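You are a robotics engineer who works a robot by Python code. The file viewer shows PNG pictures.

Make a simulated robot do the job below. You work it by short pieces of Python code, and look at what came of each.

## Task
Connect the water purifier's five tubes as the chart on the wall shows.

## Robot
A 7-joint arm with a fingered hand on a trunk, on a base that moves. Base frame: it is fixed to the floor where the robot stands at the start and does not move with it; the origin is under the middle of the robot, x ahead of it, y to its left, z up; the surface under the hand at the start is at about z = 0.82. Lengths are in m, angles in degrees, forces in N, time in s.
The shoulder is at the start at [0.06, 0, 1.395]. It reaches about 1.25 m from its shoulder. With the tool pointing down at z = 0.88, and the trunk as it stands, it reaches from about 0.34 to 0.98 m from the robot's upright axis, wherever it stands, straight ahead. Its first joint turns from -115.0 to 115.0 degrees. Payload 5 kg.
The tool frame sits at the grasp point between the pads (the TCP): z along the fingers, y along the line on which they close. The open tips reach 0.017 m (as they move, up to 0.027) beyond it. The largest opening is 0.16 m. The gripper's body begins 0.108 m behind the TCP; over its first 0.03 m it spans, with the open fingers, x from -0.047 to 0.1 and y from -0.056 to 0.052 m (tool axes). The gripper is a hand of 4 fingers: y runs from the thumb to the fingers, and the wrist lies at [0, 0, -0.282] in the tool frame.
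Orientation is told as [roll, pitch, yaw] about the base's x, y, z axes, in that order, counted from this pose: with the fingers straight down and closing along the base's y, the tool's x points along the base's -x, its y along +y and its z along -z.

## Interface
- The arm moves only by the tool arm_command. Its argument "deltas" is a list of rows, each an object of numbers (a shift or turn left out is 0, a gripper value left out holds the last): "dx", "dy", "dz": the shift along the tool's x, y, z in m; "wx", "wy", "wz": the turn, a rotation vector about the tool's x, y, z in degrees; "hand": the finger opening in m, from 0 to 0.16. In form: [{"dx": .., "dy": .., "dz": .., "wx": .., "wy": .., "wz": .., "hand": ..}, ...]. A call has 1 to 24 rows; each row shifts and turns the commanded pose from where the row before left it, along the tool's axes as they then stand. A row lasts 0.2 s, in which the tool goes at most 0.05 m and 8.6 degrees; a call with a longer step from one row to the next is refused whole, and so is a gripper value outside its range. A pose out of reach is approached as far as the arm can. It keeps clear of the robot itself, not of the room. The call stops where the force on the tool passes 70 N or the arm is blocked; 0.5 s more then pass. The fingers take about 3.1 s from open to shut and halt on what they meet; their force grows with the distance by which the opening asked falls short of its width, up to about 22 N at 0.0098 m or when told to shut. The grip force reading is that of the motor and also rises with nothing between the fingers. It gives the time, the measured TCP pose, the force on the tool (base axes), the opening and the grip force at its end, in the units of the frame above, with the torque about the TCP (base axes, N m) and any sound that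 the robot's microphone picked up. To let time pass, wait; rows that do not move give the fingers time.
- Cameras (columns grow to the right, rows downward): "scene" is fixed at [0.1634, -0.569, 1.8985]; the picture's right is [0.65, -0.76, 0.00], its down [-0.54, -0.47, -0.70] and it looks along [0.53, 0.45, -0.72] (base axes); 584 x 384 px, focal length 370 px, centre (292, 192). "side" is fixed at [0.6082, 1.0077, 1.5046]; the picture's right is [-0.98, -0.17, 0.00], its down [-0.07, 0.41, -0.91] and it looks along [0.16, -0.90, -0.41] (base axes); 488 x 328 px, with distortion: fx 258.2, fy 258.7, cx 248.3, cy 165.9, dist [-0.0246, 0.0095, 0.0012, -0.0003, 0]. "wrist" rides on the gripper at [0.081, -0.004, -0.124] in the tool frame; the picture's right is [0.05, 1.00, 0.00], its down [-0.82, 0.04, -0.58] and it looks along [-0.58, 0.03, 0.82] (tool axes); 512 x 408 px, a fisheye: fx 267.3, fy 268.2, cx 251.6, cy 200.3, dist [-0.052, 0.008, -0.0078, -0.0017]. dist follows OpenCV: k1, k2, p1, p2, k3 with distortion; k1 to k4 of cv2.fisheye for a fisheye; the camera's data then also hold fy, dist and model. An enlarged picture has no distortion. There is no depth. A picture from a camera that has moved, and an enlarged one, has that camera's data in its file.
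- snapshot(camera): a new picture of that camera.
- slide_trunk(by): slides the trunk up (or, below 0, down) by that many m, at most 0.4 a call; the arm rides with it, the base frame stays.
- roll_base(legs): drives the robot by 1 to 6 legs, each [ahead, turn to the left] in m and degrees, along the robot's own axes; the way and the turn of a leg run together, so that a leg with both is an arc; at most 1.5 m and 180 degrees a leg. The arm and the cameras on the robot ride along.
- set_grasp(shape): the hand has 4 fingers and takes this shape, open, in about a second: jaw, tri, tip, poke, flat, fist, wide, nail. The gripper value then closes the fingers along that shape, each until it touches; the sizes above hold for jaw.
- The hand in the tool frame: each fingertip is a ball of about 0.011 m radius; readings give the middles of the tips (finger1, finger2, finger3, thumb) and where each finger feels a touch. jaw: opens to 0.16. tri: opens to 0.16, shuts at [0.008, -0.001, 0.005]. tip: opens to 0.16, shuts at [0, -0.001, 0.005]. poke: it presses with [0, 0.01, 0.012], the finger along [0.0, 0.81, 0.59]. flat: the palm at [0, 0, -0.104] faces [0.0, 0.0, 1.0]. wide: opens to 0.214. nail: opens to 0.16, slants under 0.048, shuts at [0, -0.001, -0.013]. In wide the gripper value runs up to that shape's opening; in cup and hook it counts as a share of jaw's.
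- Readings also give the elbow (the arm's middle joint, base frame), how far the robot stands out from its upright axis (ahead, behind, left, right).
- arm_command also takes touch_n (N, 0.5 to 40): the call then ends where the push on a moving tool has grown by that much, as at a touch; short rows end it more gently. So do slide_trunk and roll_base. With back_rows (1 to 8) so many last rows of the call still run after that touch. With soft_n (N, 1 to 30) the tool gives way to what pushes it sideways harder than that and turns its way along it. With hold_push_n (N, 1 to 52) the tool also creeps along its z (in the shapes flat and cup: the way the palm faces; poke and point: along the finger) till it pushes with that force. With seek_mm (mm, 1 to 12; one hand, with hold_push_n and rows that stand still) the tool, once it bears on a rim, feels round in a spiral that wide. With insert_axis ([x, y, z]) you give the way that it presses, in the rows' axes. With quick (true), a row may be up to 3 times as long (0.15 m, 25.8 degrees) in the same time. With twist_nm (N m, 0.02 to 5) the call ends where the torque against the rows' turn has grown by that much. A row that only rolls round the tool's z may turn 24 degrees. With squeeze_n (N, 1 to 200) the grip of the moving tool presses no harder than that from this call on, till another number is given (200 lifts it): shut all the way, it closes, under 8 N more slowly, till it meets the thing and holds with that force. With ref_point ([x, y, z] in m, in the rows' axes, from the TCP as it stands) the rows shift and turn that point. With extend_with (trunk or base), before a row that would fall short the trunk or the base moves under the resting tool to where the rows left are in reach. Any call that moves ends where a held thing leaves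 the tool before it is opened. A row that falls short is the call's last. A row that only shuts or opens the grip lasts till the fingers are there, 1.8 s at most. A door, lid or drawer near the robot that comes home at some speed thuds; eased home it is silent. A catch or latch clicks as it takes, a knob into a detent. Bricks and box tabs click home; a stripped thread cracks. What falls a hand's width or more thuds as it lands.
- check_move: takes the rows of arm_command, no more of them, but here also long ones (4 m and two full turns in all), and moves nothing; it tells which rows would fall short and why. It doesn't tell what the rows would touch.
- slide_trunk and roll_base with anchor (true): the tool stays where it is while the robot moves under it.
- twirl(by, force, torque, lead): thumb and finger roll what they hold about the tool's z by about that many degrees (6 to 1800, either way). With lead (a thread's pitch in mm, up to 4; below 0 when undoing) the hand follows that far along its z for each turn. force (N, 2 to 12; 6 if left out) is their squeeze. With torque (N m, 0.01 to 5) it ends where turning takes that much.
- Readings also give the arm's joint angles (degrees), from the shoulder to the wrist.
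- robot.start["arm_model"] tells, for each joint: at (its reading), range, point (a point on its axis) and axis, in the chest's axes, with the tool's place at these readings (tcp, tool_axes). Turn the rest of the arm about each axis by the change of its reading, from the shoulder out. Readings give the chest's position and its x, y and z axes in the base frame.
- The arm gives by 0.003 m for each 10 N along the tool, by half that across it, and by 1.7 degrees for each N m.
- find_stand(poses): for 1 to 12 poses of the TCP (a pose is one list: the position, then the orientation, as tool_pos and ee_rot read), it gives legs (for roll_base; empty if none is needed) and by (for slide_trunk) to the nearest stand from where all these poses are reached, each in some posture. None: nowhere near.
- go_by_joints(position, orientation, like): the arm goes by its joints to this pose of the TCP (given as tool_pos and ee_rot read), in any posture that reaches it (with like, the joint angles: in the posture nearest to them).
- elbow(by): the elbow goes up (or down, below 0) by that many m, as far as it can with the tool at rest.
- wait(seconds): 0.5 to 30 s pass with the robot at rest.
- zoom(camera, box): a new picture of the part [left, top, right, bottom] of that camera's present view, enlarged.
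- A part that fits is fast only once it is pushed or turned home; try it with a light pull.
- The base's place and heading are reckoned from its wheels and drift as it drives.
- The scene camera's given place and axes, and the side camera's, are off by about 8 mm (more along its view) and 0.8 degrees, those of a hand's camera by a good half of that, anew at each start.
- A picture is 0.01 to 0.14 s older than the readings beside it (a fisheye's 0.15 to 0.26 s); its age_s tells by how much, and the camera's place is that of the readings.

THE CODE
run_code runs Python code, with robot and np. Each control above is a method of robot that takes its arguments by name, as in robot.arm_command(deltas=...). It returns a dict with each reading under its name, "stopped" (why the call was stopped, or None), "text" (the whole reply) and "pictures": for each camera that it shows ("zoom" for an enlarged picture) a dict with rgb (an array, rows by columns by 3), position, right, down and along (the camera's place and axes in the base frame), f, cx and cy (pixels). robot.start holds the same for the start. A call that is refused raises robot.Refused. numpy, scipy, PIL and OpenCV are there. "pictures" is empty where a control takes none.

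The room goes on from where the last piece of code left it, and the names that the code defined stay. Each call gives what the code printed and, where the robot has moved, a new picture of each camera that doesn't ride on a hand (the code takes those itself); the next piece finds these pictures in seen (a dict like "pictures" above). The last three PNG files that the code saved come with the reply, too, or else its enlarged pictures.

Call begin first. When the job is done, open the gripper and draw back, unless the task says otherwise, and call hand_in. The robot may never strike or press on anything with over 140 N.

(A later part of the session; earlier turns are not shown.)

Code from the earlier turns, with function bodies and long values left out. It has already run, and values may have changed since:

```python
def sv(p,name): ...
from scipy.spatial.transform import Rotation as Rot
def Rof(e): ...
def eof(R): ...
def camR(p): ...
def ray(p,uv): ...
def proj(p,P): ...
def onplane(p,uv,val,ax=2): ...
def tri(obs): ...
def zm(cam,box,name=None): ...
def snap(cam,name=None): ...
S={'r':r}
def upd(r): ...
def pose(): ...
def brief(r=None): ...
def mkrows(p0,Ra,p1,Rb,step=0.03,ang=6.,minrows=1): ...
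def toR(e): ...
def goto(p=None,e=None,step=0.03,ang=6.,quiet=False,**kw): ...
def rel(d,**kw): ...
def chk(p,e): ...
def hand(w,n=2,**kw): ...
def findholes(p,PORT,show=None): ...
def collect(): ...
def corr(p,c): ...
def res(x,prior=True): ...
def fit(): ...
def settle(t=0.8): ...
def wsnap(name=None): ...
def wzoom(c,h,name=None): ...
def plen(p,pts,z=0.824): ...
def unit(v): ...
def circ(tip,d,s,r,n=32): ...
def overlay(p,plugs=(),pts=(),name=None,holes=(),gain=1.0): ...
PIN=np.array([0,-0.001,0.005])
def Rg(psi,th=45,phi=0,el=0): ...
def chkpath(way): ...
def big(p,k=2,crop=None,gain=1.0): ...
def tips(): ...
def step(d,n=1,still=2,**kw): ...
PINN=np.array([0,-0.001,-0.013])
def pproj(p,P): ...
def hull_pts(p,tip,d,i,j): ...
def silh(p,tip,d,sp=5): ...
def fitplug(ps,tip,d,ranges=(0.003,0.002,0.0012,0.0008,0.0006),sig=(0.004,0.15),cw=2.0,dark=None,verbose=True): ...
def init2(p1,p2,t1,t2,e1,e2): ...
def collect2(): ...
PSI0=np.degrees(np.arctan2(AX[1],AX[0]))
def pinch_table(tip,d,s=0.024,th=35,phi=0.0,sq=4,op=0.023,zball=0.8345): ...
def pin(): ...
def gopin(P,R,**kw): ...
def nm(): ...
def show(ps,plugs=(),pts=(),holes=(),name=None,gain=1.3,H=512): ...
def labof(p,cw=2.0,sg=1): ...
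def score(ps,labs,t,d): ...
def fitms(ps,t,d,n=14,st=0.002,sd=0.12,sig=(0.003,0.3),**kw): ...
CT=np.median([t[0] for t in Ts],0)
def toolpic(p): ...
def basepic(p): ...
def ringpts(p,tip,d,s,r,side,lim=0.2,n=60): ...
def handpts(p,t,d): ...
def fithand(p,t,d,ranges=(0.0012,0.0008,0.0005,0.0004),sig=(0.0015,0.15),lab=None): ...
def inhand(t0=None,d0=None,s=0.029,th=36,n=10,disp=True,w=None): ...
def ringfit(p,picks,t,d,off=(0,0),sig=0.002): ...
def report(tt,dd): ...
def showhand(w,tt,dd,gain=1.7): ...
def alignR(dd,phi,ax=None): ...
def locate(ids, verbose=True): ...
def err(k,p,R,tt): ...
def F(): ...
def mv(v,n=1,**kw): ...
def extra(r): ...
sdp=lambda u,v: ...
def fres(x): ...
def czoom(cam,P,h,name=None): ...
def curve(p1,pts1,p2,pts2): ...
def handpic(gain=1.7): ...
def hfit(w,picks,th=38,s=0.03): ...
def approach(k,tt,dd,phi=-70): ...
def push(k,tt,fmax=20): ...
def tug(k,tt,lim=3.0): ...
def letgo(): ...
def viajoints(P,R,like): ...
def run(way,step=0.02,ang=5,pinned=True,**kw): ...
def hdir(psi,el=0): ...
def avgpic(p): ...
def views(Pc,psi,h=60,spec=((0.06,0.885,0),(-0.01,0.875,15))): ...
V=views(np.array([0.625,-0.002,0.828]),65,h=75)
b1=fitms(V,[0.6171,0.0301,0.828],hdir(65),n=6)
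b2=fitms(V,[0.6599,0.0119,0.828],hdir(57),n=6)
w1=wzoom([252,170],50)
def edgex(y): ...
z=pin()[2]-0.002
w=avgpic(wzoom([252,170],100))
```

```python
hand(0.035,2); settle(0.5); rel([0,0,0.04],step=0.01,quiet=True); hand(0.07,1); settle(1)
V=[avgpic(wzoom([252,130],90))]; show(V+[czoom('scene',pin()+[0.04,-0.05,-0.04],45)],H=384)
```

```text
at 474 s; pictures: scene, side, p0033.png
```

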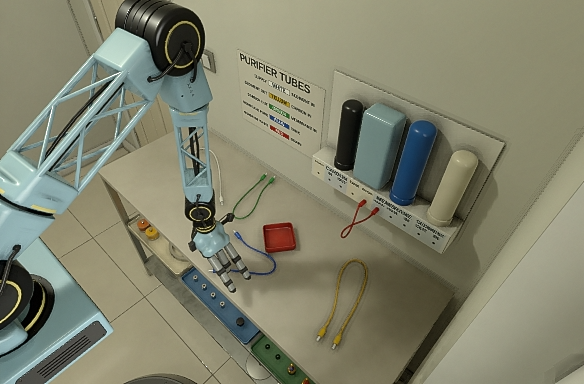

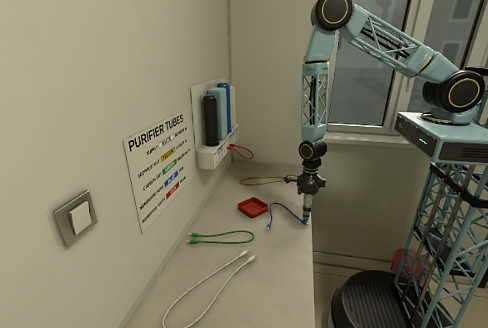

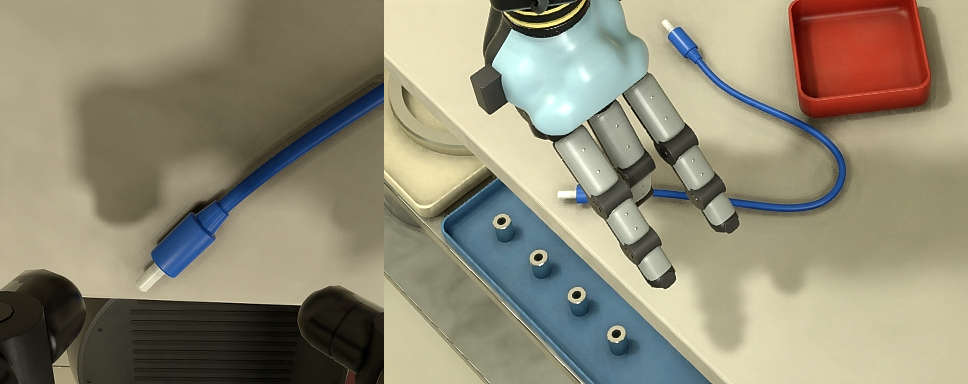

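```python
def init1(p,t,e,H=384,z=0.828):
    k=p['rgb'].shape[0]/H; a=onplane(p,np.array(t)*k,z); b=onplane(p,np.array(e)*k,z); print('init',a,np.linalg.norm(a-b)); return a,unit(a-b)
t,d=init1(V[0],(143,286),(222,209)); t,d=fitms(V,t,d,n=5,sig=(0.0015,0.1))
def nailpick(t,d,flip=False,s=0.028,sq=5,th=0):
    psi=np.degrees(np.arctan2(d[1],d[0]))+(180 if flip else 0); G=t-d*s; G[2]=0.8335; R=Rg(psi,th,0)
    if S['r']['shape']!='nail':
        if not run([(G+[0,0,0.055],R)],step=0.015): return False
        upd(robot.set_grasp(shape='nail'))
    hand(0.026,2)
    if not run([(G-R@PINN+[0,0,0.03],R)],step=0.015,pinned=False): return False
    settle(0.5); w=avgpic(wzoom(G,55))
    goto(G-R@PINN+[0,0,0.008],R,step=0.006,quiet=True,touch_n=3)
    r=rel([0,0,-0.014],step=0.002,touch_n=3.5,quiet=True); step([0,0,-0.001]); brief(); print(tips())
    hand(0.0,2,squeeze_n=sq); settle(0.5); brief(); print(S['r']['fingertips'])
    show([w,wzoom([252,195],50)],H=384); return True
nailpick(t,d)
```

```text
init [0.4971 0.0787 0.828 ] 0.047987776942477356
scores [np.float64(0.9), np.float64(0.9), np.float64(0.9), np.float64(0.9), np.float64(0.52)] tip [0.4982 0.0798 0.8308] d [-0.729   0.6842 -0.0198] heading 136.8 elev -1.1
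clock=475.8 | tool_pos=[0.518, 0.0606, 0.8948] | ee_rot=[0.3, 0.3, 136.8] | wrist_force=[-0.4, 0.7, 0.0] | gripper_width=0.0691 | finger_force=0.0 | joint angles=[-2.1, 56.2, 6.1, 126.5, 65.5, -6.0, 73.3]
clock=481.2 | tool_pos=[0.516, 0.0609, 0.8481] | ee_rot=[0.4, -0.3, 136.4] | wrist_force=[0.1, 0.1, -0.6] | gripper_width=0.0262 | finger_force=0.0 | joint angles=[2.8, 62.5, 10.6, 123.5, 61.5, -10.8, 74.6]
clock=485.1 | stopped=stopped in row 8: the force on the tool changed by as much as was asked; the commanded pose now lies on the row's line, as far along as the tool got | tool_pos=[0.5178, 0.0593, 0.8183] | ee_rot=[-0.3, -0.1, 137.0] | wrist_force=[-0.6, -0.2, 1.8] | gripper_width=0.0259 | finger_force=0.1 | joint angles=[5.8, 66.7, 13.0, 121.2, 57.9, -13.8, 75.3]
    touch [None, [0.0003, 0.0193, -0.0018], None, [-0.0004, -0.026, 0.0001]]
clock=485.8 | tool_pos=[0.5178, 0.0594, 0.8183] | ee_rot=[-0.2, -0.1, 137.0] | wrist_force=[0.4, -0.2, 3.4] | mean force=[0.3, -0.12, 3.53] | gripper_width=0.0264 | finger_force=0.1 | joint angles=[5.7, 66.7, 13.0, 121.2, 58.0, -13.8, 75.3]
    touch [None, [0.0005, 0.019, -0.002], None, [-0.0003, -0.0265, -0.0013]]
[[ 0.4552 -0.0522  0.8321]
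 [ 0.5018  0.0417  0.8295]
 [ 0.4106 -0.0118  0.8331]
 [ 0.5355  0.0782  0.8325]]
clock=487.2 | tool_pos=[0.5196, 0.0594, 0.8174] | ee_rot=[-0.3, -0.1, 137.0] | wrist_force=[0.2, 0.2, 2.2] | mean force=[0.22, -0.31, 3.25] | gripper_width=0.0121 | finger_force=4.6 | joint angles=[5.8, 66.8, 13.1, 121.1, 57.9, -13.8, 75.3]
    touch [None, [-0.0005, 0.0063, -0.0103], None, [0.0001, -0.0119, -0.0094]]
[[0.0298, 0.1159, -0.007], [0.0006, 0.0138, -0.0133], [-0.0299, 0.119, -0.0098], [-0.0002, -0.019, -0.0152]]
at 487 s; pictures: scene, side, p0034.png
```

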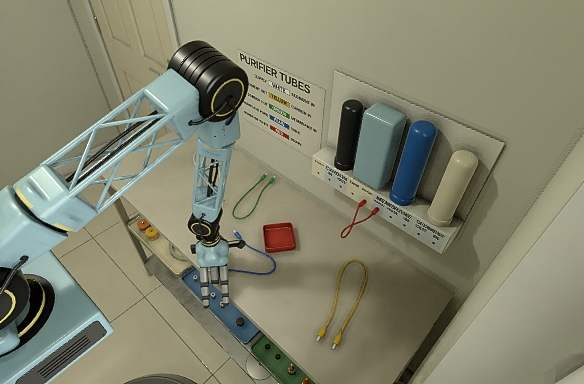

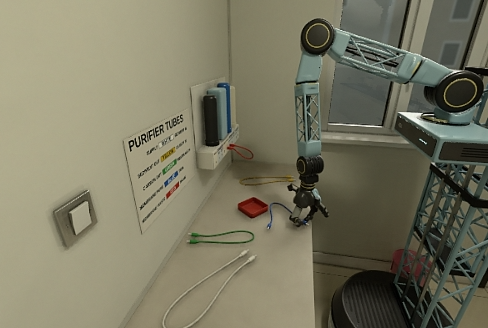

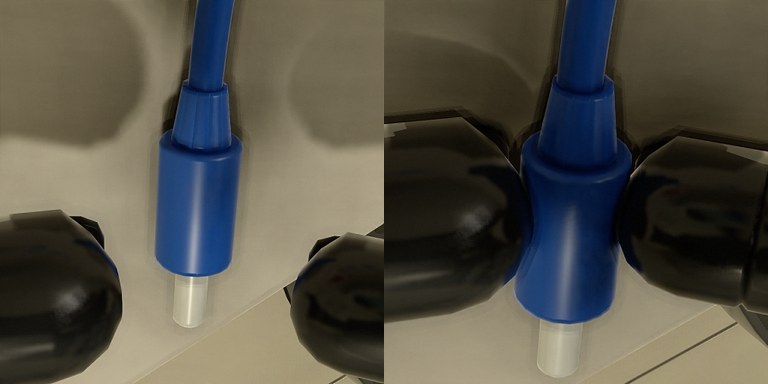

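```python
r=step([0,0,0.012],n=3); print(r['gripper_width'],r['finger_force'],r.get('touch'),r['stopped']); ws=[wzoom([252,195],50)]
for sq in (10,22):
    r=hand(0.0,2,squeeze_n=sq); r=settle(1.5); print(sq,r['gripper_width'],r['finger_force'],r.get('touch'),r['fingertips'],r['stopped']); ws.append(wzoom([252,195],50))
    if r['gripper_width']<0.003: break
show(ws,H=384)
```

```text
0.0102 5.1 [None, [0.0001, 0.0066, -0.0114], None, [0.0007, -0.0084, -0.0114]] None
10 0.0092 10.0 [None, [0.0002, 0.0057, -0.0107], None, [-0.0003, -0.0087, -0.011]] [[0.0299, 0.1033, 0.0027], [0.0001, 0.0139, -0.0119], [-0.0297, 0.0959, 0.0043], [-0.0002, -0.0183, -0.0148]] None
22 0.0079 21.9 [None, [0.0002, 0.0059, -0.0107], None, [-0.0001, -0.0079, -0.0119]] [[0.0303, 0.1024, 0.0025], [0.0, 0.0128, -0.0123], [-0.0309, 0.0949, 0.0035], [-0.0004, -0.0173, -0.0142]] None
at 493 s; pictures: scene, side, p0035.png
```

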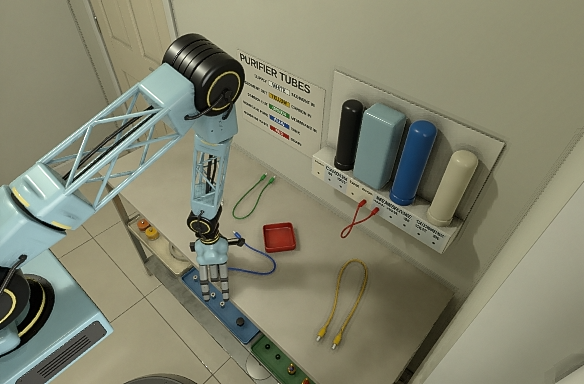

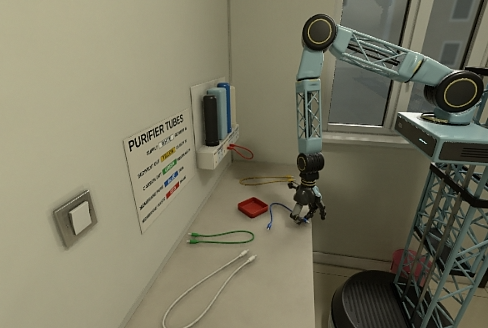

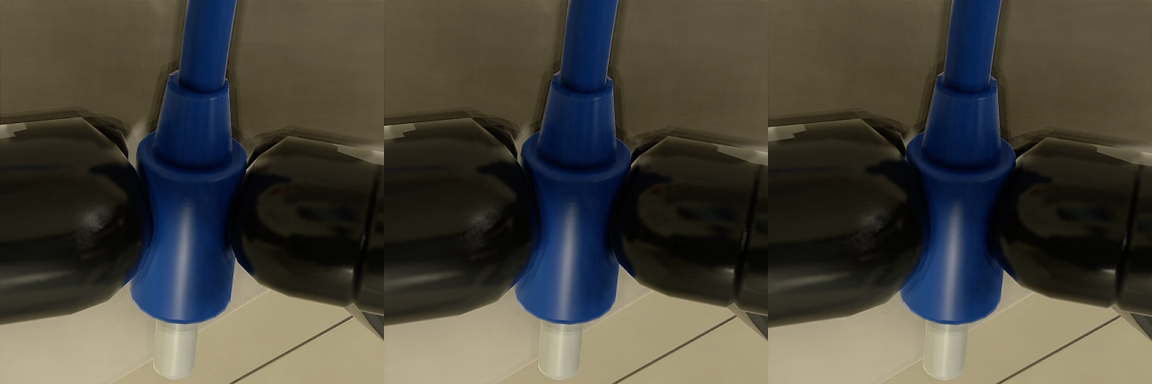

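```python
def pinn(): p0,Rn=pose(); return p0+Rn@PINN
def gonail(P,R,**kw): R=toR(R); return goto(np.array(P,float)-R@PINN,R,**kw)
def nfit(th=0,s=0.028,h=0.004,disp=True,t0=None,d0=None):
    w=toolpic(wzoom([252,195],50))
    if t0 is None:
        d0=np.array([-np.cos(np.radians(th)),0,np.sin(np.radians(th))]); t0=PINN+d0*s+h*np.array([np.sin(np.radians(th)),0,np.cos(np.radians(th))])
    tt,dd=fitms([w],t0,d0,n=8,st=0.001,sd=0.08,sig=(0.002,0.2),dark=12)
    s_=(tt-PINN)@dd; off=tt-dd*s_-PINN
    print('theta %.1f yaw %.1f s %.4f'%(np.degrees(np.arctan2(dd[2],-dd[0])),np.degrees(np.arcsin(dd[1])),s_),'off',off)
    if disp: show([w],[(tt,dd)],H=384)
    return tt,dd
tt,dd=nfit()
z=0.848
gonail([0.505,0.065,z],Rg(-200,0),step=0.005,ang=3,quiet=True)
gonail([edgex(0.06)-0.016,0.06,z],Rg(-181.7,0),step=0.005,ang=3); settle(0.5)
w=avgpic(wzoom([252,150],70)); p0,Rn=pose(); show([w,czoom('side',pinn(),14)],[(p0+Rn@tt,Rn@dd)],[[edgex(y),y,0.82] for y in (0.03,0.06,0.09)],H=384)
```

```text
scores [np.float64(0.55), np.float64(0.55), np.float64(0.55), np.float64(0.55), np.float64(0.55)] tip [-0.0292 -0.0023 -0.0116] d [-0.9995 -0.0169 -0.0253] heading -179.0 elev -1.5
theta -1.5 yaw -1.0 s 0.0292 off [-0.     -0.0008  0.0021]
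clock=496.9 | tool_pos=[0.4702, 0.0589, 0.8358] | ee_rot=[0.0, -0.2, 178.6] | wrist_force=[-0.8, -1.1, -0.2] | gripper_width=0.0078 | finger_force=21.9 | joint angles=[2.7, 64.5, 10.4, 128.1, 38.1, -15.3, 56.2]
    touch [None, [0.0002, 0.0058, -0.0114], None, [0.0005, -0.0083, -0.0119]]
at 497 s; pictures: scene, side, p0036.png, p0037.png
```

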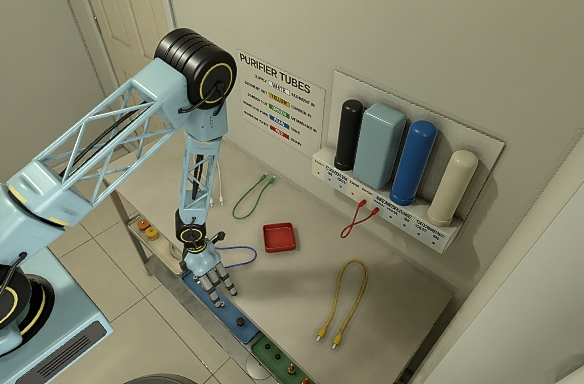

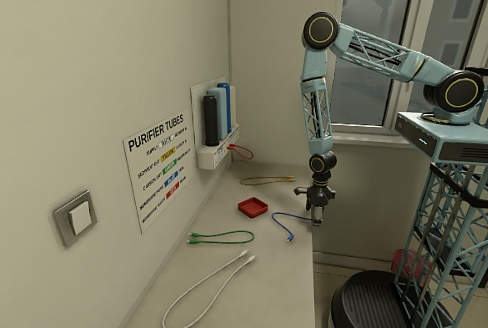

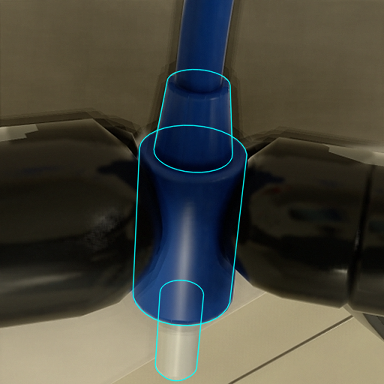

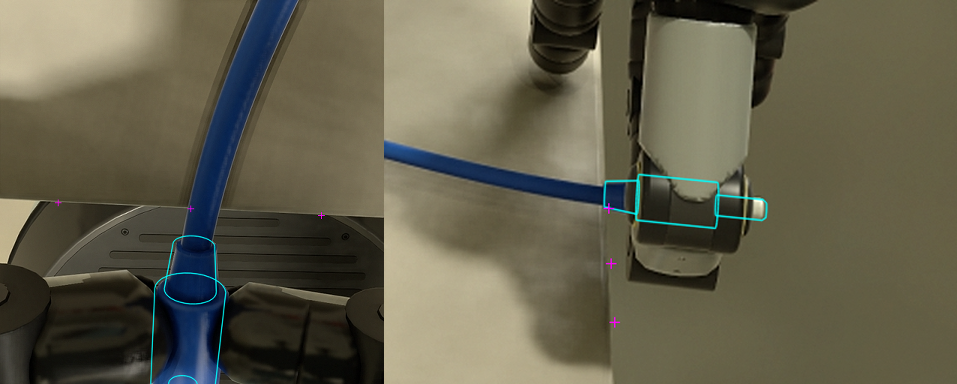

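```python
R=Rg(-181.7,0,20); ex=edgex(0.06)
gonail([ex-0.0165,0.06,0.85],R,step=0.005,ang=3,quiet=True)
hand(0.0,1,squeeze_n=12)
gonail([ex-0.0165,0.06,0.832],R,step=0.003,touch_n=3); settle(0.5); print(pinn(),tips())
ws=[]
for i in range(5):
    r=step([0,0,-0.002],still=3); print(np.round(pinn(),4),r['mean force'],r['gripper_width'],r['finger_force'],r.get('touch'),r['stopped']); ws.append(wzoom([252,195],50))
    if r['stopped'] or np.linalg.norm(r['mean force'])>9: break
show(ws,H=340)
```

```text
clock=502.8 | tool_pos=[0.4688, 0.0544, 0.8216] | ee_rot=[20.0, 0.2, 178.6] | wrist_force=[0.9, -0.1, -0.2] | gripper_width=0.0078 | finger_force=12.3 | joint angles=[-35.8, 69.3, -15.2, 123.1, 65.6, -3.4, 55.2]
    touch [None, [0.0011, 0.0059, -0.01], None, [0.0005, -0.0079, -0.0109]]
[0.4689 0.059  0.8315] [[ 0.4966 -0.0442  0.8524]
 [ 0.4686  0.0458  0.8355]
 [ 0.4356 -0.036   0.8487]
 [ 0.4693  0.0757  0.8262]]
[0.4696 0.0591 0.8313] [0.22, -0.04, -0.11] 0.0078 12.0 [None, [-0.0005, 0.0055, -0.0101], None, [0.0004, -0.0081, -0.0108]] None
[0.4698 0.0594 0.8299] [-0.55, -0.04, 1.61] 0.0078 11.8 [None, [0.0004, 0.0058, -0.0103], None, [-0.0002, -0.0077, -0.0109]] None
[0.4708 0.059  0.8279] [-1.32, -0.48, 3.47] 0.0078 11.8 [None, [0.0001, 0.0058, -0.0098], None, [-0.0003, -0.0077, -0.011]] None
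[0.4687 0.0587 0.8251] [-1.58, -0.53, 5.32] 0.0083 12.5 [None, [0.0005, 0.0062, -0.0105], None, [-0.0005, -0.0077, -0.0105]] None
[0.4689 0.0589 0.824 ] [-1.75, 0.42, 4.83] 0.0083 12.3 [None, [0.001, 0.0062, -0.01], None, [-0.0004, -0.0078, -0.0113]] None
at 508 s; pictures: scene, side, p0038.png
```

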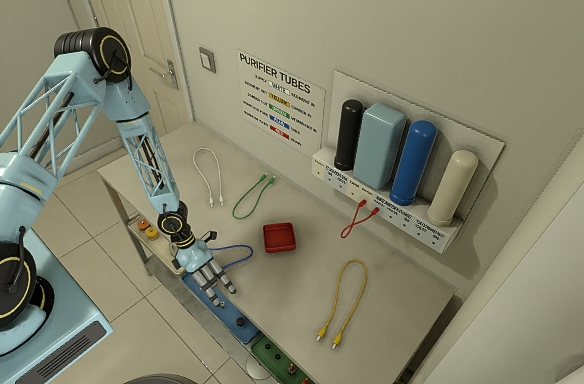

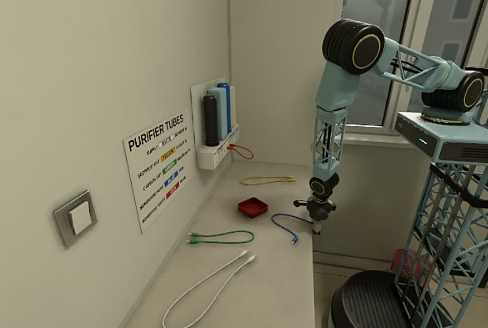

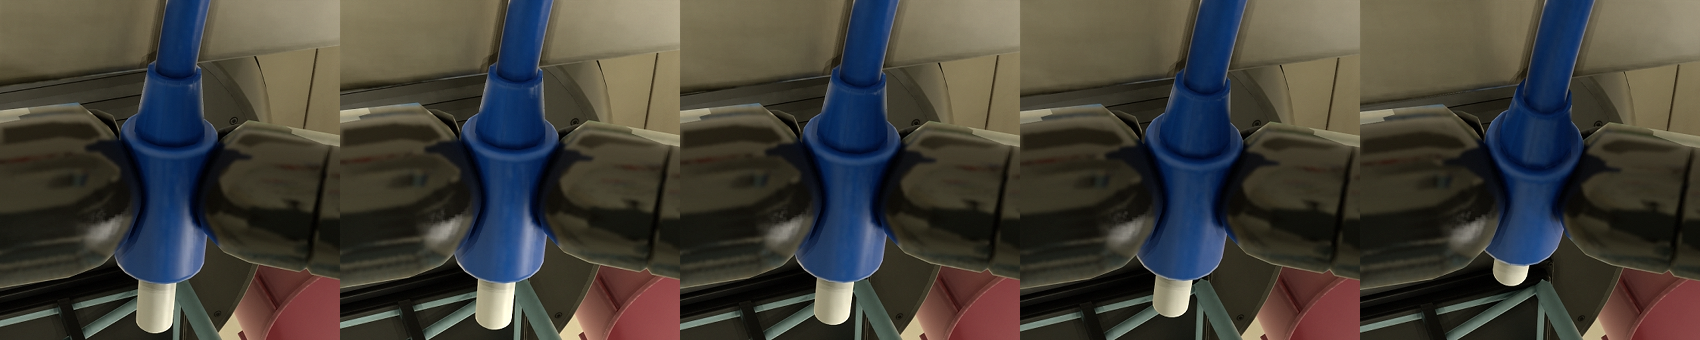

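```python
tt,dd=nfit(th=18,s=0.029,h=0.003,disp=False)
ws=[]
for i in range(2):
    r=step([0,0,-0.002],still=3); print(np.round(pinn(),4),r['mean force'],r['gripper_width'],r['finger_force'],r.get('touch'),r['stopped']); ws.append(wzoom([252,195],50))
    if r['stopped'] or np.linalg.norm(r['mean force'])>9: break
show(ws,H=340)
tt,dd=nfit(th=35,s=0.029,h=0.003)
```

```text
scores [np.float64(0.59), np.float64(0.56), np.float64(0.55), np.float64(0.53), np.float64(0.51)] tip [-0.0264 -0.0033 -0.0012] d [-0.9443 -0.0553  0.3243] heading -176.7 elev 18.9
theta 19.0 yaw -3.2 s 0.0289 off [ 0.0009 -0.0007  0.0025]
[0.4675 0.0587 0.8225] [-2.41, 0.52, 6.34] 0.0084 11.9 [None, [0.0016, 0.0063, -0.0114], None, [-0.0011, -0.0084, -0.0107]] None
[0.4685 0.0593 0.8212] [-2.65, -0.01, 6.91] 0.0083 12.4 [None, [0.0012, 0.0074, -0.0098], None, [-0.002, -0.0089, -0.0092]] None
scores [np.float64(0.59), np.float64(0.58), np.float64(0.57), np.float64(0.56), np.float64(0.5)] tip [-0.0252 -0.0028  0.0041] d [-0.8881 -0.0466  0.4573] heading -177.0 elev 27.2
theta 27.2 yaw -2.7 s 0.0303 off [ 0.0017 -0.0003  0.0033]
at 510 s; pictures: scene, side, p0039.png, p0040.png
```

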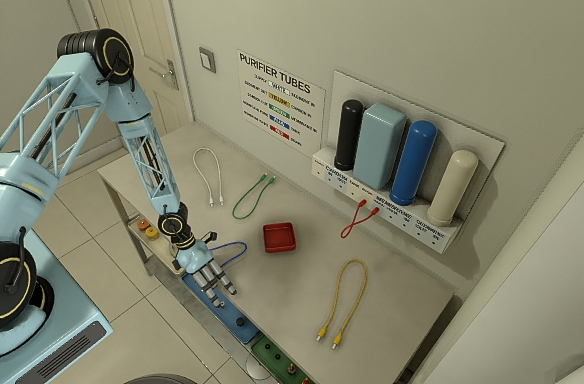

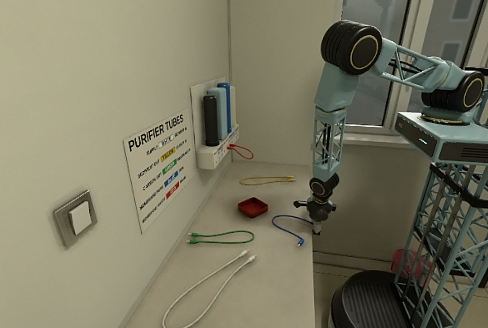

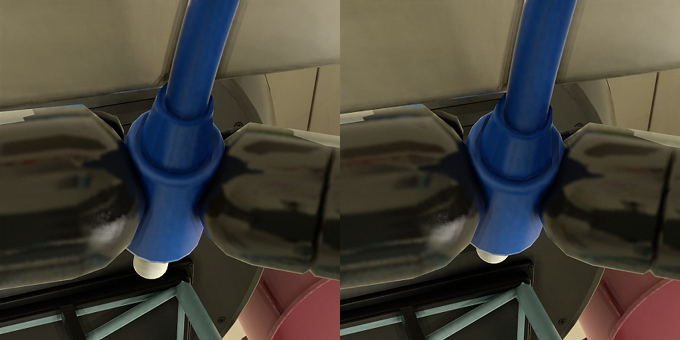

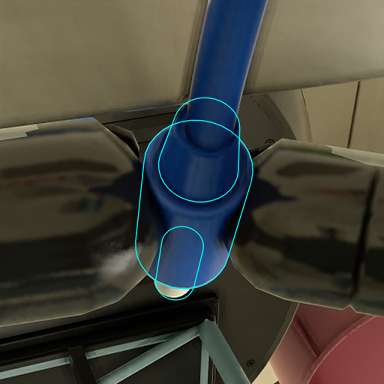

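```python
for i in range(2):
    r=step([0,0,-0.0015],still=3); print(np.round(pinn(),4),r['mean force'],r['gripper_width'],r['finger_force'],r.get('touch'),r['stopped'])
    if r['stopped'] or np.linalg.norm(r['mean force'])>10: break
w1=wzoom([252,195],50)
r=step([-0.002,0,0.02],n=8); r=hand(0.0,1,squeeze_n=22); r=settle(1); print(r['gripper_width'],r['finger_force'],r.get('touch'))
show([w1,wzoom([252,195],50),czoom('side',pinn()+[0.05,0,0],40)],H=384)
```

```text
[0.469  0.0586 0.8203] [-4.2, -0.2, 7.6] 0.0089 11.5 [None, [0.0004, 0.0063, -0.0106], None, [-0.0014, -0.0079, -0.0071]] None
[0.4684 0.0578 0.819 ] [-3.52, -0.7, 8.4] 0.009 12.0 [None, [0.0013, 0.0064, -0.0108], None, [-0.0031, -0.008, -0.0075]] None
0.0075 10.5 [None, [0.0012, 0.0057, -0.0099], None, [-0.0003, -0.0082, -0.0096]]
at 515 s; pictures: scene, side, p0041.png
```

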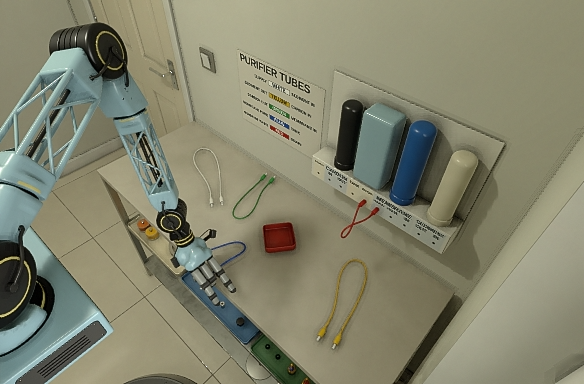

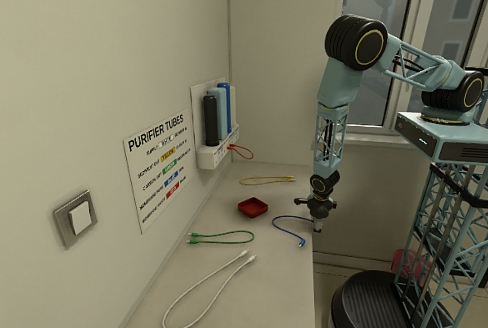

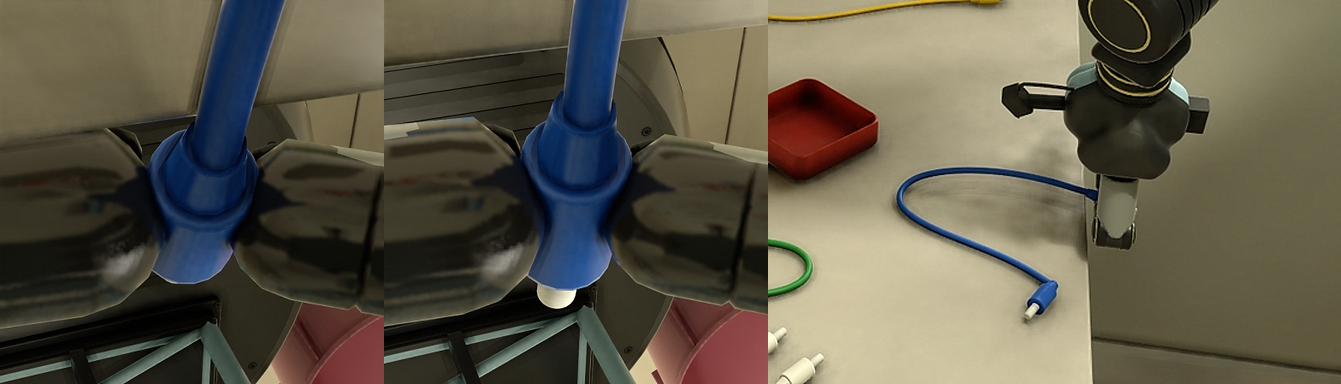

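```python
gonail([ex-0.017,0.06,0.845],Rg(-181.7,20,20),step=0.004,ang=2,quiet=True)
r=gonail([ex-0.017,0.06,0.829],Rg(-181.7,20,20),step=0.002,touch_n=2); print(pinn(),tips())
hand(0.016,1); hand(0.03,1); settle(1)
w1=wzoom([252,175],70)
rel([0,0,0.05],step=0.008,quiet=True); settle(1)
show([w1,czoom('scene',[ex+0.03,0.08,0.83],35),czoom('side',[ex+0.03,0.08,0.83],35)],H=384)
```

```text
clock=520.1 | tool_pos=[0.4631, 0.0553, 0.8184] | ee_rot=[21.3, -18.8, 171.2] | wrist_force=[-1.4, -0.1, 0.4] | gripper_width=0.0068 | finger_force=9.9 | joint angles=[-49.0, 80.3, -35.7, 110.8, 55.2, 38.5, 70.6]
    touch [None, [0.0008, 0.0064, -0.0098], None, [0.0002, -0.0082, -0.0109]]
[0.4677 0.0603 0.8295] [[ 0.4889 -0.0473  0.8427]
 [ 0.4668  0.0471  0.8334]
 [ 0.4318 -0.0302  0.8565]
 [ 0.4693  0.0756  0.8246]]
at 526 s; pictures: scene, side, p0042.png
```

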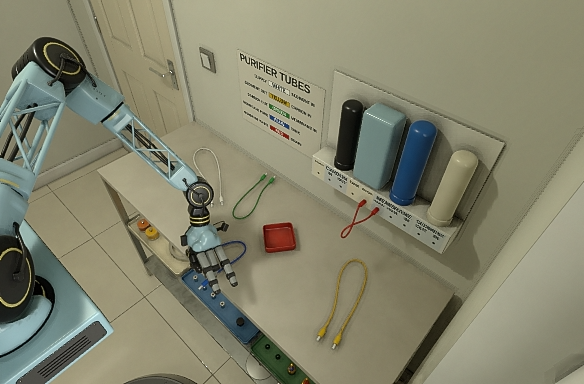

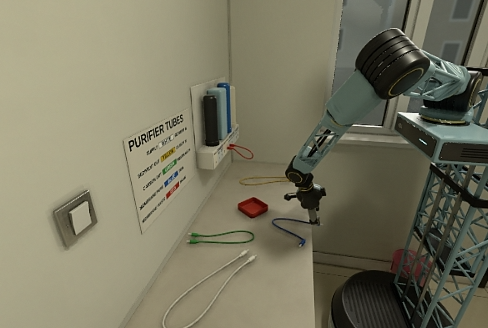

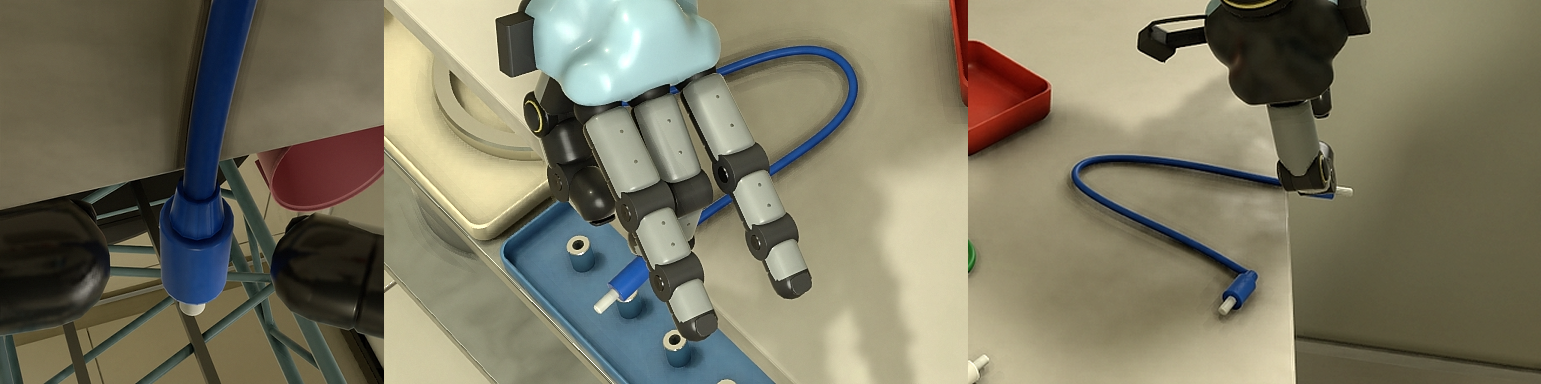

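```python
run([([0.44,0.06,0.885],Rg(-181.7,5,0))],step=0.01,ang=4)
upd(robot.set_grasp(shape='tip')); hand(0.06,1)
Pc=np.array([0.462,0.06,0.823])
V=views(Pc,-181.7,h=55,spec=((0.05,0.872,0),(-0.005,0.86,30)))
t,d=fitms(V,Pc+hdir(178)*0.026,hdir(178,-3),n=8,st=0.003); show(V,[(t,d)],H=384)
```

```text
clock=528.2 | tool_pos=[0.4405, 0.0577, 0.8912] | ee_rot=[-0.2, -4.7, 178.4] | wrist_force=[1.0, 0.2, 0.4] | gripper_width=0.0306 | finger_force=0.1 | joint angles=[-23.1, 58.2, -15.0, 132.9, 111.2, 15.3, -6.3]
clock=532.9 | tool_pos=[0.4121, 0.0616, 0.8767] | ee_rot=[-0.1, 0.0, 178.3] | wrist_force=[-1.3, -0.3, -0.3] | gripper_width=0.0599 | finger_force=0.0 | joint angles=[-35.9, 64.4, -24.0, 137.7, 130.9, 29.1, -18.0]
clock=535.7 | tool_pos=[0.4699, 0.0563, 0.8634] | ee_rot=[0.0, -29.9, 178.5] | wrist_force=[-0.4, 0.9, 0.6] | gripper_width=0.0599 | finger_force=0.1 | joint angles=[-32.4, 72.4, -30.6, 109.9, 52.3, 48.8, 54.2]
scores [np.float64(0.76), np.float64(0.75), np.float64(0.75), np.float64(0.72), np.float64(0.71)] tip [0.4355 0.0573 0.8203] d [-0.9921 -0.0273 -0.1228] heading -178.4 elev -7.1
at 537 s; pictures: scene, side, p0043.png
```

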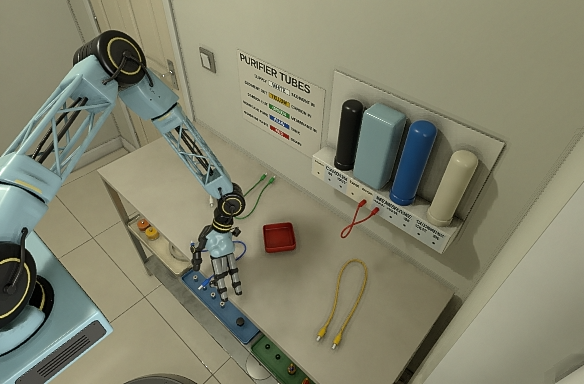

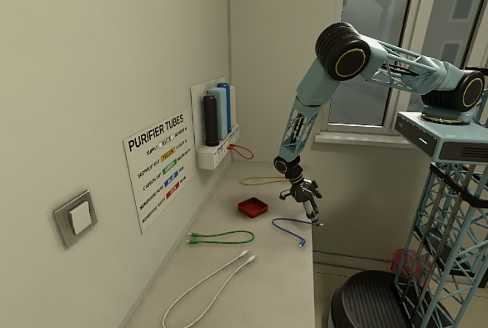

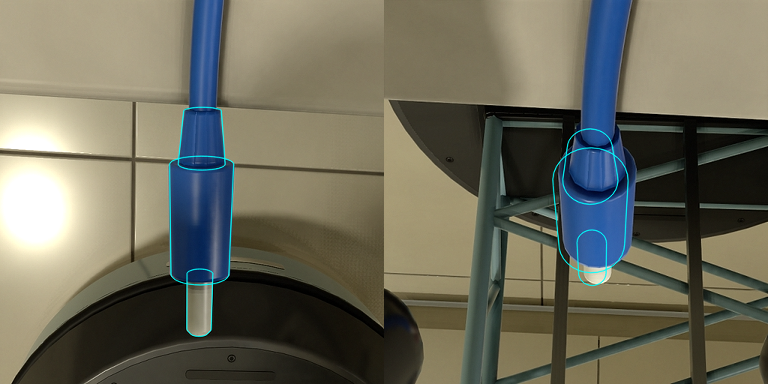

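```python
def elev(d): return np.degrees(np.arcsin(d[2]))
def head(d): return np.degrees(np.arctan2(d[1],d[0]))
def center(t,d,disp=True,move=True):
    settle(0.7); p0,Rn=pose(); w=toolpic(wzoom([254,184],55))
    tt,dd=fitms([w],Rn.T@(t-p0),Rn.T@d,n=8,st=0.0012,sd=0.06,sig=(0.0015,0.15))
    # slide along the sight line so that the axial place stays as measured from two views
    s0=(Rn.T@(t-p0)-PIN)@dd; v=unit(tt-dd*0.03-CT); tt=tt+v*((s0-(tt-PIN)@dd)*0.7/(v@dd))
    report(tt,dd); s_=(tt-PIN)@dd; off=tt-dd*s_-PIN-[0,0.0005,0]
    if disp: show([w],[(tt,dd)],[PIN],H=384)
    if move: step(Rn@off,n=2,touch_n=3)
    return tt-off,dd
G=t-d*0.032; R=Rg(head(d),40,7,elev(d)); hand(0.026,1)
run([(G+[0,0,0.015],R)],step=0.008,ang=3)
gopin(G,R,step=0.003,touch_n=2.5)
tt,dd=center(t,d); brief(); print(tips())
```

```text
clock=539.0 | tool_pos=[0.4684, 0.0596, 0.8427] | ee_rot=[8.5, -33.1, 175.7] | wrist_force=[0.7, -0.1, 0.0] | gripper_width=0.0254 | finger_force=0.1 | joint angles=[-37.4, 77.5, -33.0, 104.9, 48.1, 52.4, 63.2]
clock=540.4 | tool_pos=[0.4724, 0.0578, 0.8293] | ee_rot=[8.0, -32.7, 176.5] | wrist_force=[0.1, 1.2, 0.1] | gripper_width=0.0254 | finger_force=0.0 | joint angles=[-36.7, 78.7, -32.2, 104.0, 48.5, 51.3, 62.5]
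scores [np.float64(1.0), np.float64(1.0), np.float64(1.0), np.float64(1.0), np.float64(1.0)] tip [-0.0217 -0.0021  0.023 ] d [-0.7874  0.0046  0.6165] heading 179.7 elev 38.1
tip [-0.0242 -0.002   0.0271] theta 38.1 yaw 0.3 s 0.0327 off [ 0.0015 -0.0011  0.0019]
clock=542.1 | tool_pos=[0.4701, 0.0586, 0.8282] | ee_rot=[8.0, -32.6, 176.5] | wrist_force=[-0.3, 0.5, 0.1] | mean force=[-0.33, 0.61, -0.22] | gripper_width=0.0254 | finger_force=0.0 | joint angles=[-36.8, 78.8, -32.1, 104.0, 48.6, 51.2, 62.6]
[[ 0.5041 -0.0625  0.8374]
 [ 0.4671  0.0354  0.8257]
 [ 0.454  -0.0598  0.8698]
 [ 0.4665  0.0842  0.8212]]
at 542 s; pictures: scene, side, p0044.png
```

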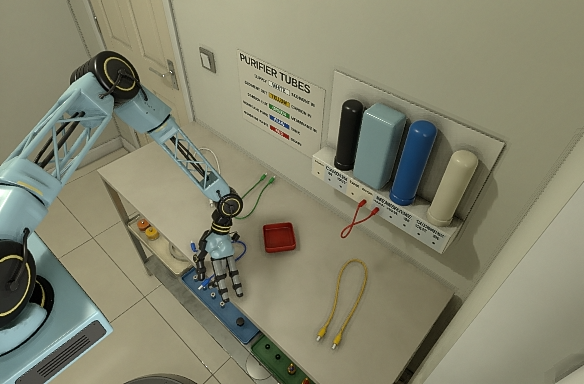

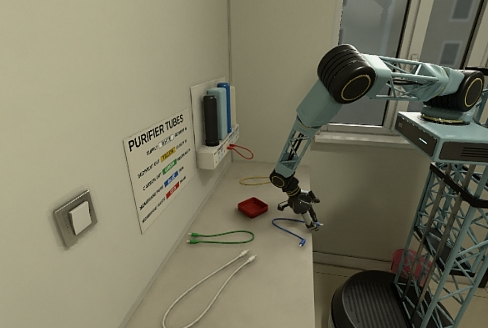

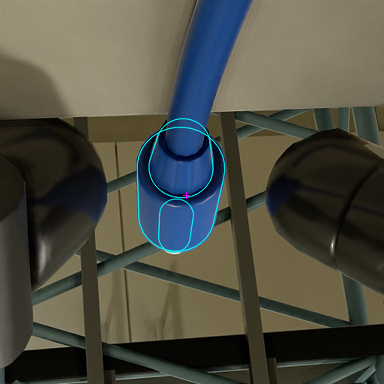

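```python
def closeup(lift=0.02):
    hand(0.0,2,squeeze_n=4); print('light',S['r']['gripper_width'],S['r'].get('touch'))
    if lift: step([0,0,lift],n=5)
    hand(0.0,2,squeeze_n=22); r=settle(0.7); print('firm',r['gripper_width'],r['finger_force'],r.get('touch'))
    return r['finger_force']>18 and r['gripper_width']>0.007
if closeup():
    run([([0.50,0.06,0.95],Rg(-180,38,5)),([0.57,0.03,1.10],Rg(-170,38,0)),([0.60,-0.05,1.20],Rg(-135,40,0))],step=0.01,ang=3); settle(1.5)
    show([czoom('scene',pin()+[0,0,-0.15],80),czoom('side',pin()+[0,0,-0.15],65),wzoom([254,184],42)],H=384)
```

```text
light 0.0109 [None, [-0.0004, 0.0079, 0.0059], None, [-0.0004, -0.0064, 0.0044]]
firm 0.0103 21.9 [None, [0.0, 0.0076, 0.0063], None, [0.0, -0.0065, 0.004]]
clock=557.1 | tool_pos=[0.6048, -0.0503, 1.2023] | ee_rot=[-0.3, -40.1, -134.8] | wrist_force=[0.0, -0.2, -0.3] | gripper_width=0.0103 | finger_force=21.9 | joint angles=[-40.2, 51.1, -48.2, 100.8, 6.7, 69.7, 36.4]
    touch [None, [0.0008, 0.0085, 0.0067], None, [0.0, -0.0058, 0.0035]]
at 560 s; pictures: scene, side, p0045.png
```

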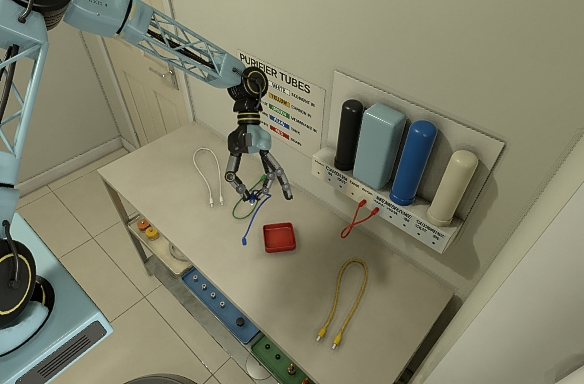

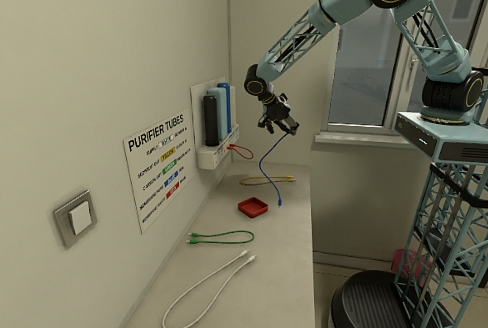

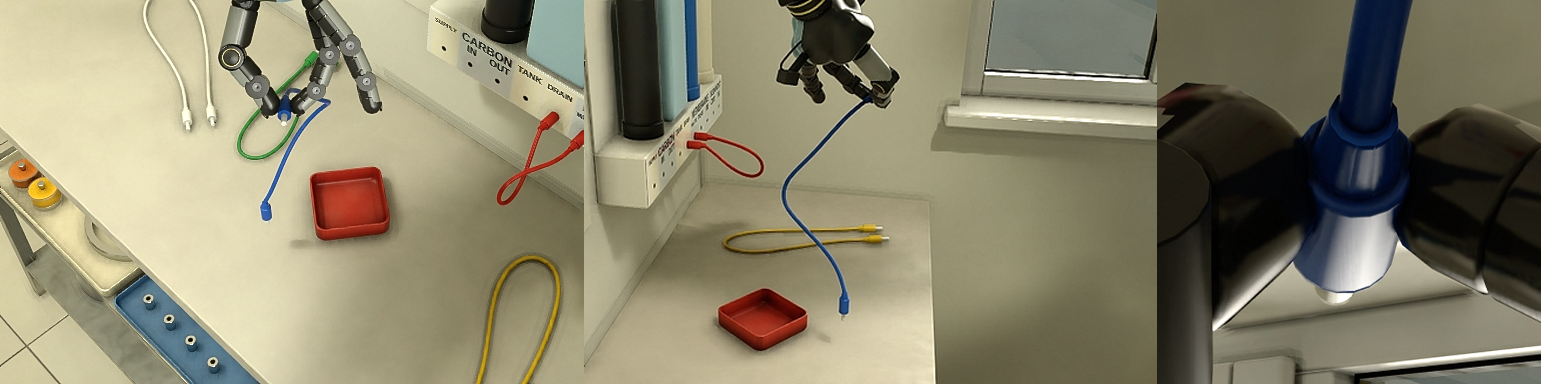

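```python
run([([0.64,-0.12,1.22],Rg(-90,40,-10)),([0.68,-0.17,1.22],Rg(-45,38,-35)),([0.72,-0.20,1.20],Rg(PSI0,38,-70))],step=0.012,ang=4); settle(2)
A=czoom('scene',pin()+[0,0,-0.18],80); B=czoom('side',pin()+[0,0,-0.18],65); show([A,B],H=384); wh=handpic()
```

```text
clock=570.3 | tool_pos=[0.7169, -0.1954, 1.202] | ee_rot=[-73.9, -12.1, 34.3] | wrist_force=[-1.0, 0.1, -0.2] | gripper_width=0.0102 | finger_force=22.0 | joint angles=[-63.3, 99.5, -80.2, 127.4, -34.6, -18.7, -31.4]
    touch [None, [0.0012, 0.0078, 0.0074], None, [-0.0005, -0.0064, 0.0048]]
at 573 s; pictures: scene, side, p0046.png, p0047.png
```

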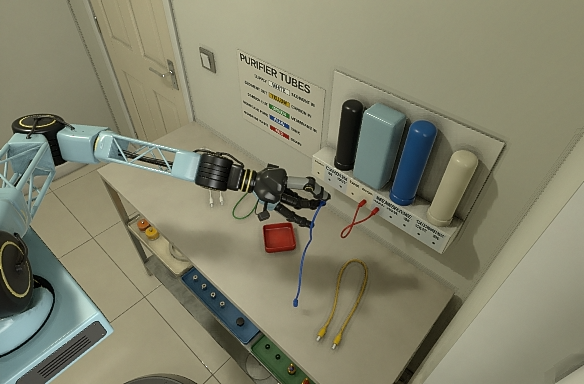

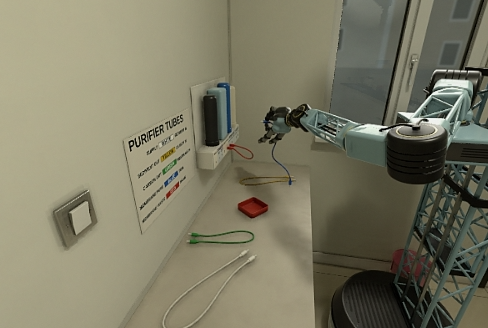

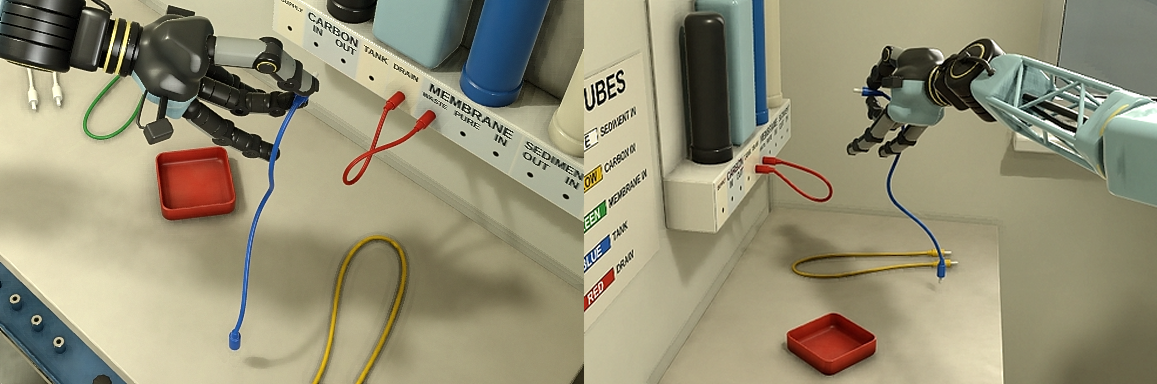

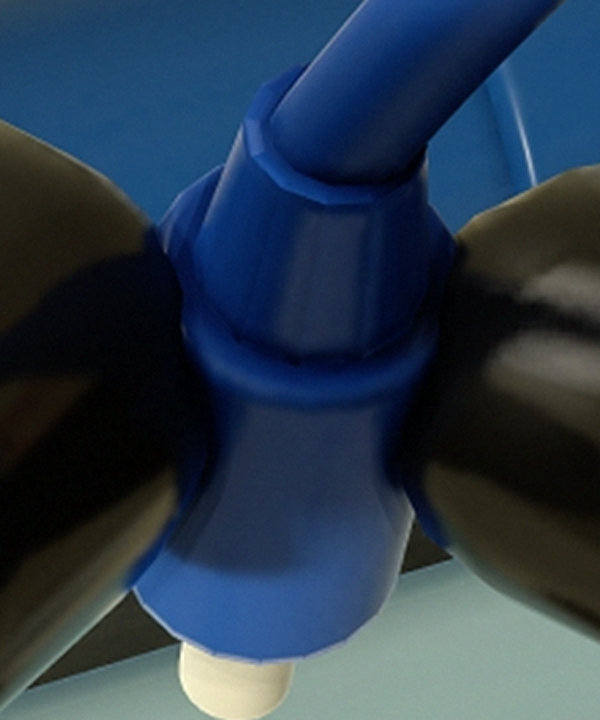

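```python
def tri2(A,B,a,b,H=384):
    ka=A['rgb'].shape[0]/H; kb=B['rgb'].shape[0]/H; Wa=int(A['rgb'].shape[1]/ka)
    return tri([(A,(a[0]*ka,a[1]*ka)),(B,((b[0]-Wa)*kb,b[1]*kb))])
print(tri2(A,B,(234,349),(940,283)),pin())
tt,dd=hfit(wh,{'tip':[(180,672),(195,705),(235,719),(272,708),(291,675)],'front':[(137,597),(175,635),(225,656),(270,661),(320,653),(365,625),(395,580)],
'rear':[(158,228),(185,192),(218,166),(432,208),(455,245),(195,350),(235,390),(300,408),(370,400),(420,370)],
'boot':[(245,125),(255,160),(290,190),(330,204),(380,200),(415,178),(265,88),(300,67)]},th=28,s=0.032)
```

```text
(array([ 0.5866, -0.2248,  0.8434]), [0.0007, 0.0007]) [ 0.7195 -0.1996  1.2013]
rms px 1.6435099826909247
tip [-0.028  -0.0015  0.0195] theta 23.9 yaw -3.0 s 0.0314 off [0.0007 0.0011 0.0018]
at 573 s; pictures: p0048.png
```

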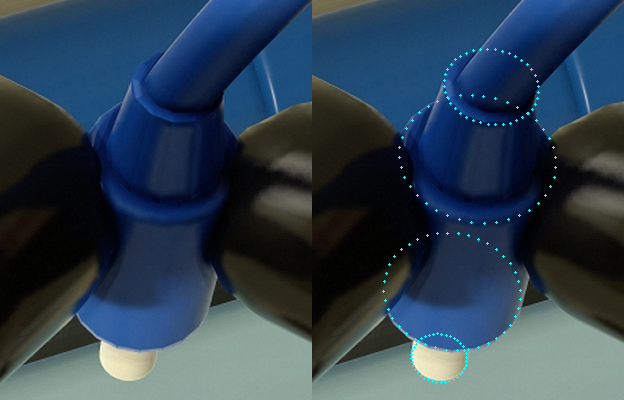

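```python
R=alignR(dd,-90)
ok=run([([0.72,-0.11,1.21],R),([0.72,-0.11,1.12],R),([0.77,-0.25,1.13],R),([0.82,-0.315,1.16],R)],step=0.012,ang=3); settle(1)
A=czoom('scene',[0.76,-0.22,0.98],70); B=czoom('side',[0.76,-0.22,0.98],55); show([A,B,wzoom([254,184],42)],H=384)
```

```text
clock=582.3 | tool_pos=[0.8192, -0.311, 1.1577] | ee_rot=[-88.9, 3.0, 22.3] | wrist_force=[-2.1, -1.3, -0.9] | gripper_width=0.0097 | finger_force=22.1 | joint angles=[-43.0, 99.8, -72.5, 98.2, -44.3, 17.1, -34.7]
    touch [None, [0.0009, 0.0079, 0.0057], None, [0.0012, -0.0063, 0.0064]]
at 584 s; pictures: scene, side, p0049.png
```

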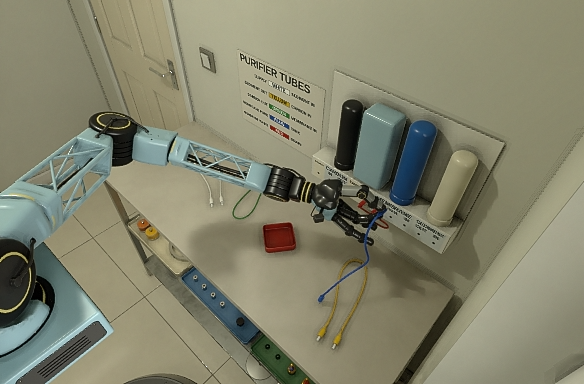

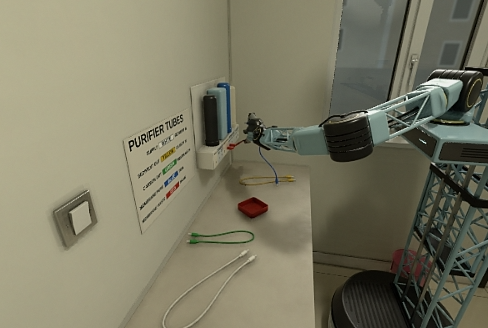

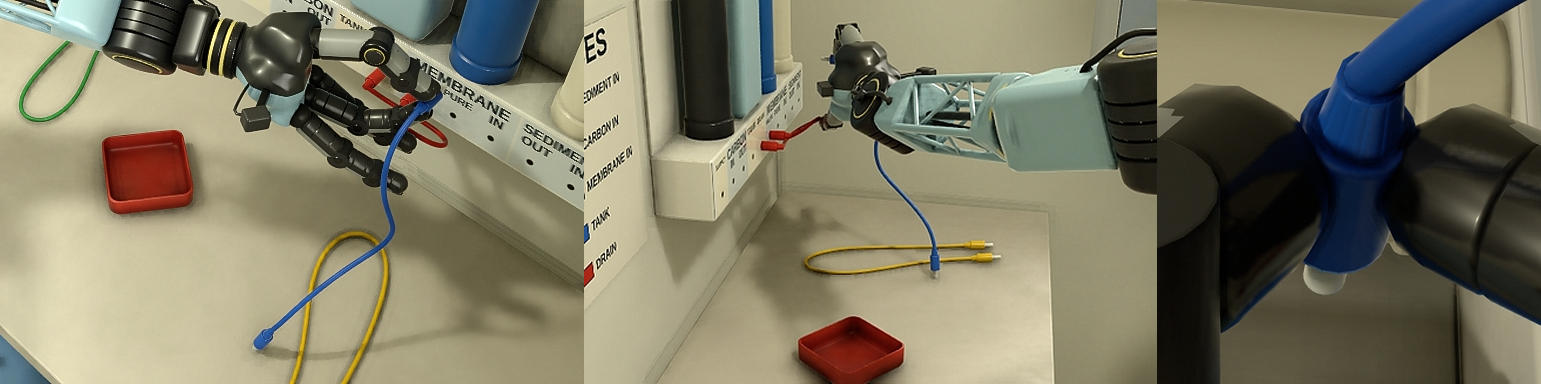

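```python
settle(1); brief(); print(tips())
show([czoom('scene',[0.86,-0.28,1.05],25),czoom('side',[0.86,-0.28,1.05],18)],H=450); show([wsnap(),wzoom([400,150],100)],H=450,gain=1.6)
```

```text
clock=586.3 | tool_pos=[0.8189, -0.3107, 1.1575] | ee_rot=[-88.8, 3.0, 22.5] | wrist_force=[-1.5, -1.1, -0.6] | mean force=[-1.86, -1.03, -0.8] | gripper_width=0.0076 | finger_force=5.1 | joint angles=[-43.1, 99.9, -72.6, 98.4, -44.4, 16.8, -34.6]
    touch [None, [0.0012, 0.0083, 0.0093], None, [0.0018, -0.0065, 0.0094]]
[[ 0.7826 -0.3162  1.0465]
 [ 0.82   -0.3159  1.1411]
 [ 0.8375 -0.2939  1.0423]
 [ 0.8216 -0.3139  1.1721]]
at 587 s; pictures: scene, side, p0050.png, p0051.png
```

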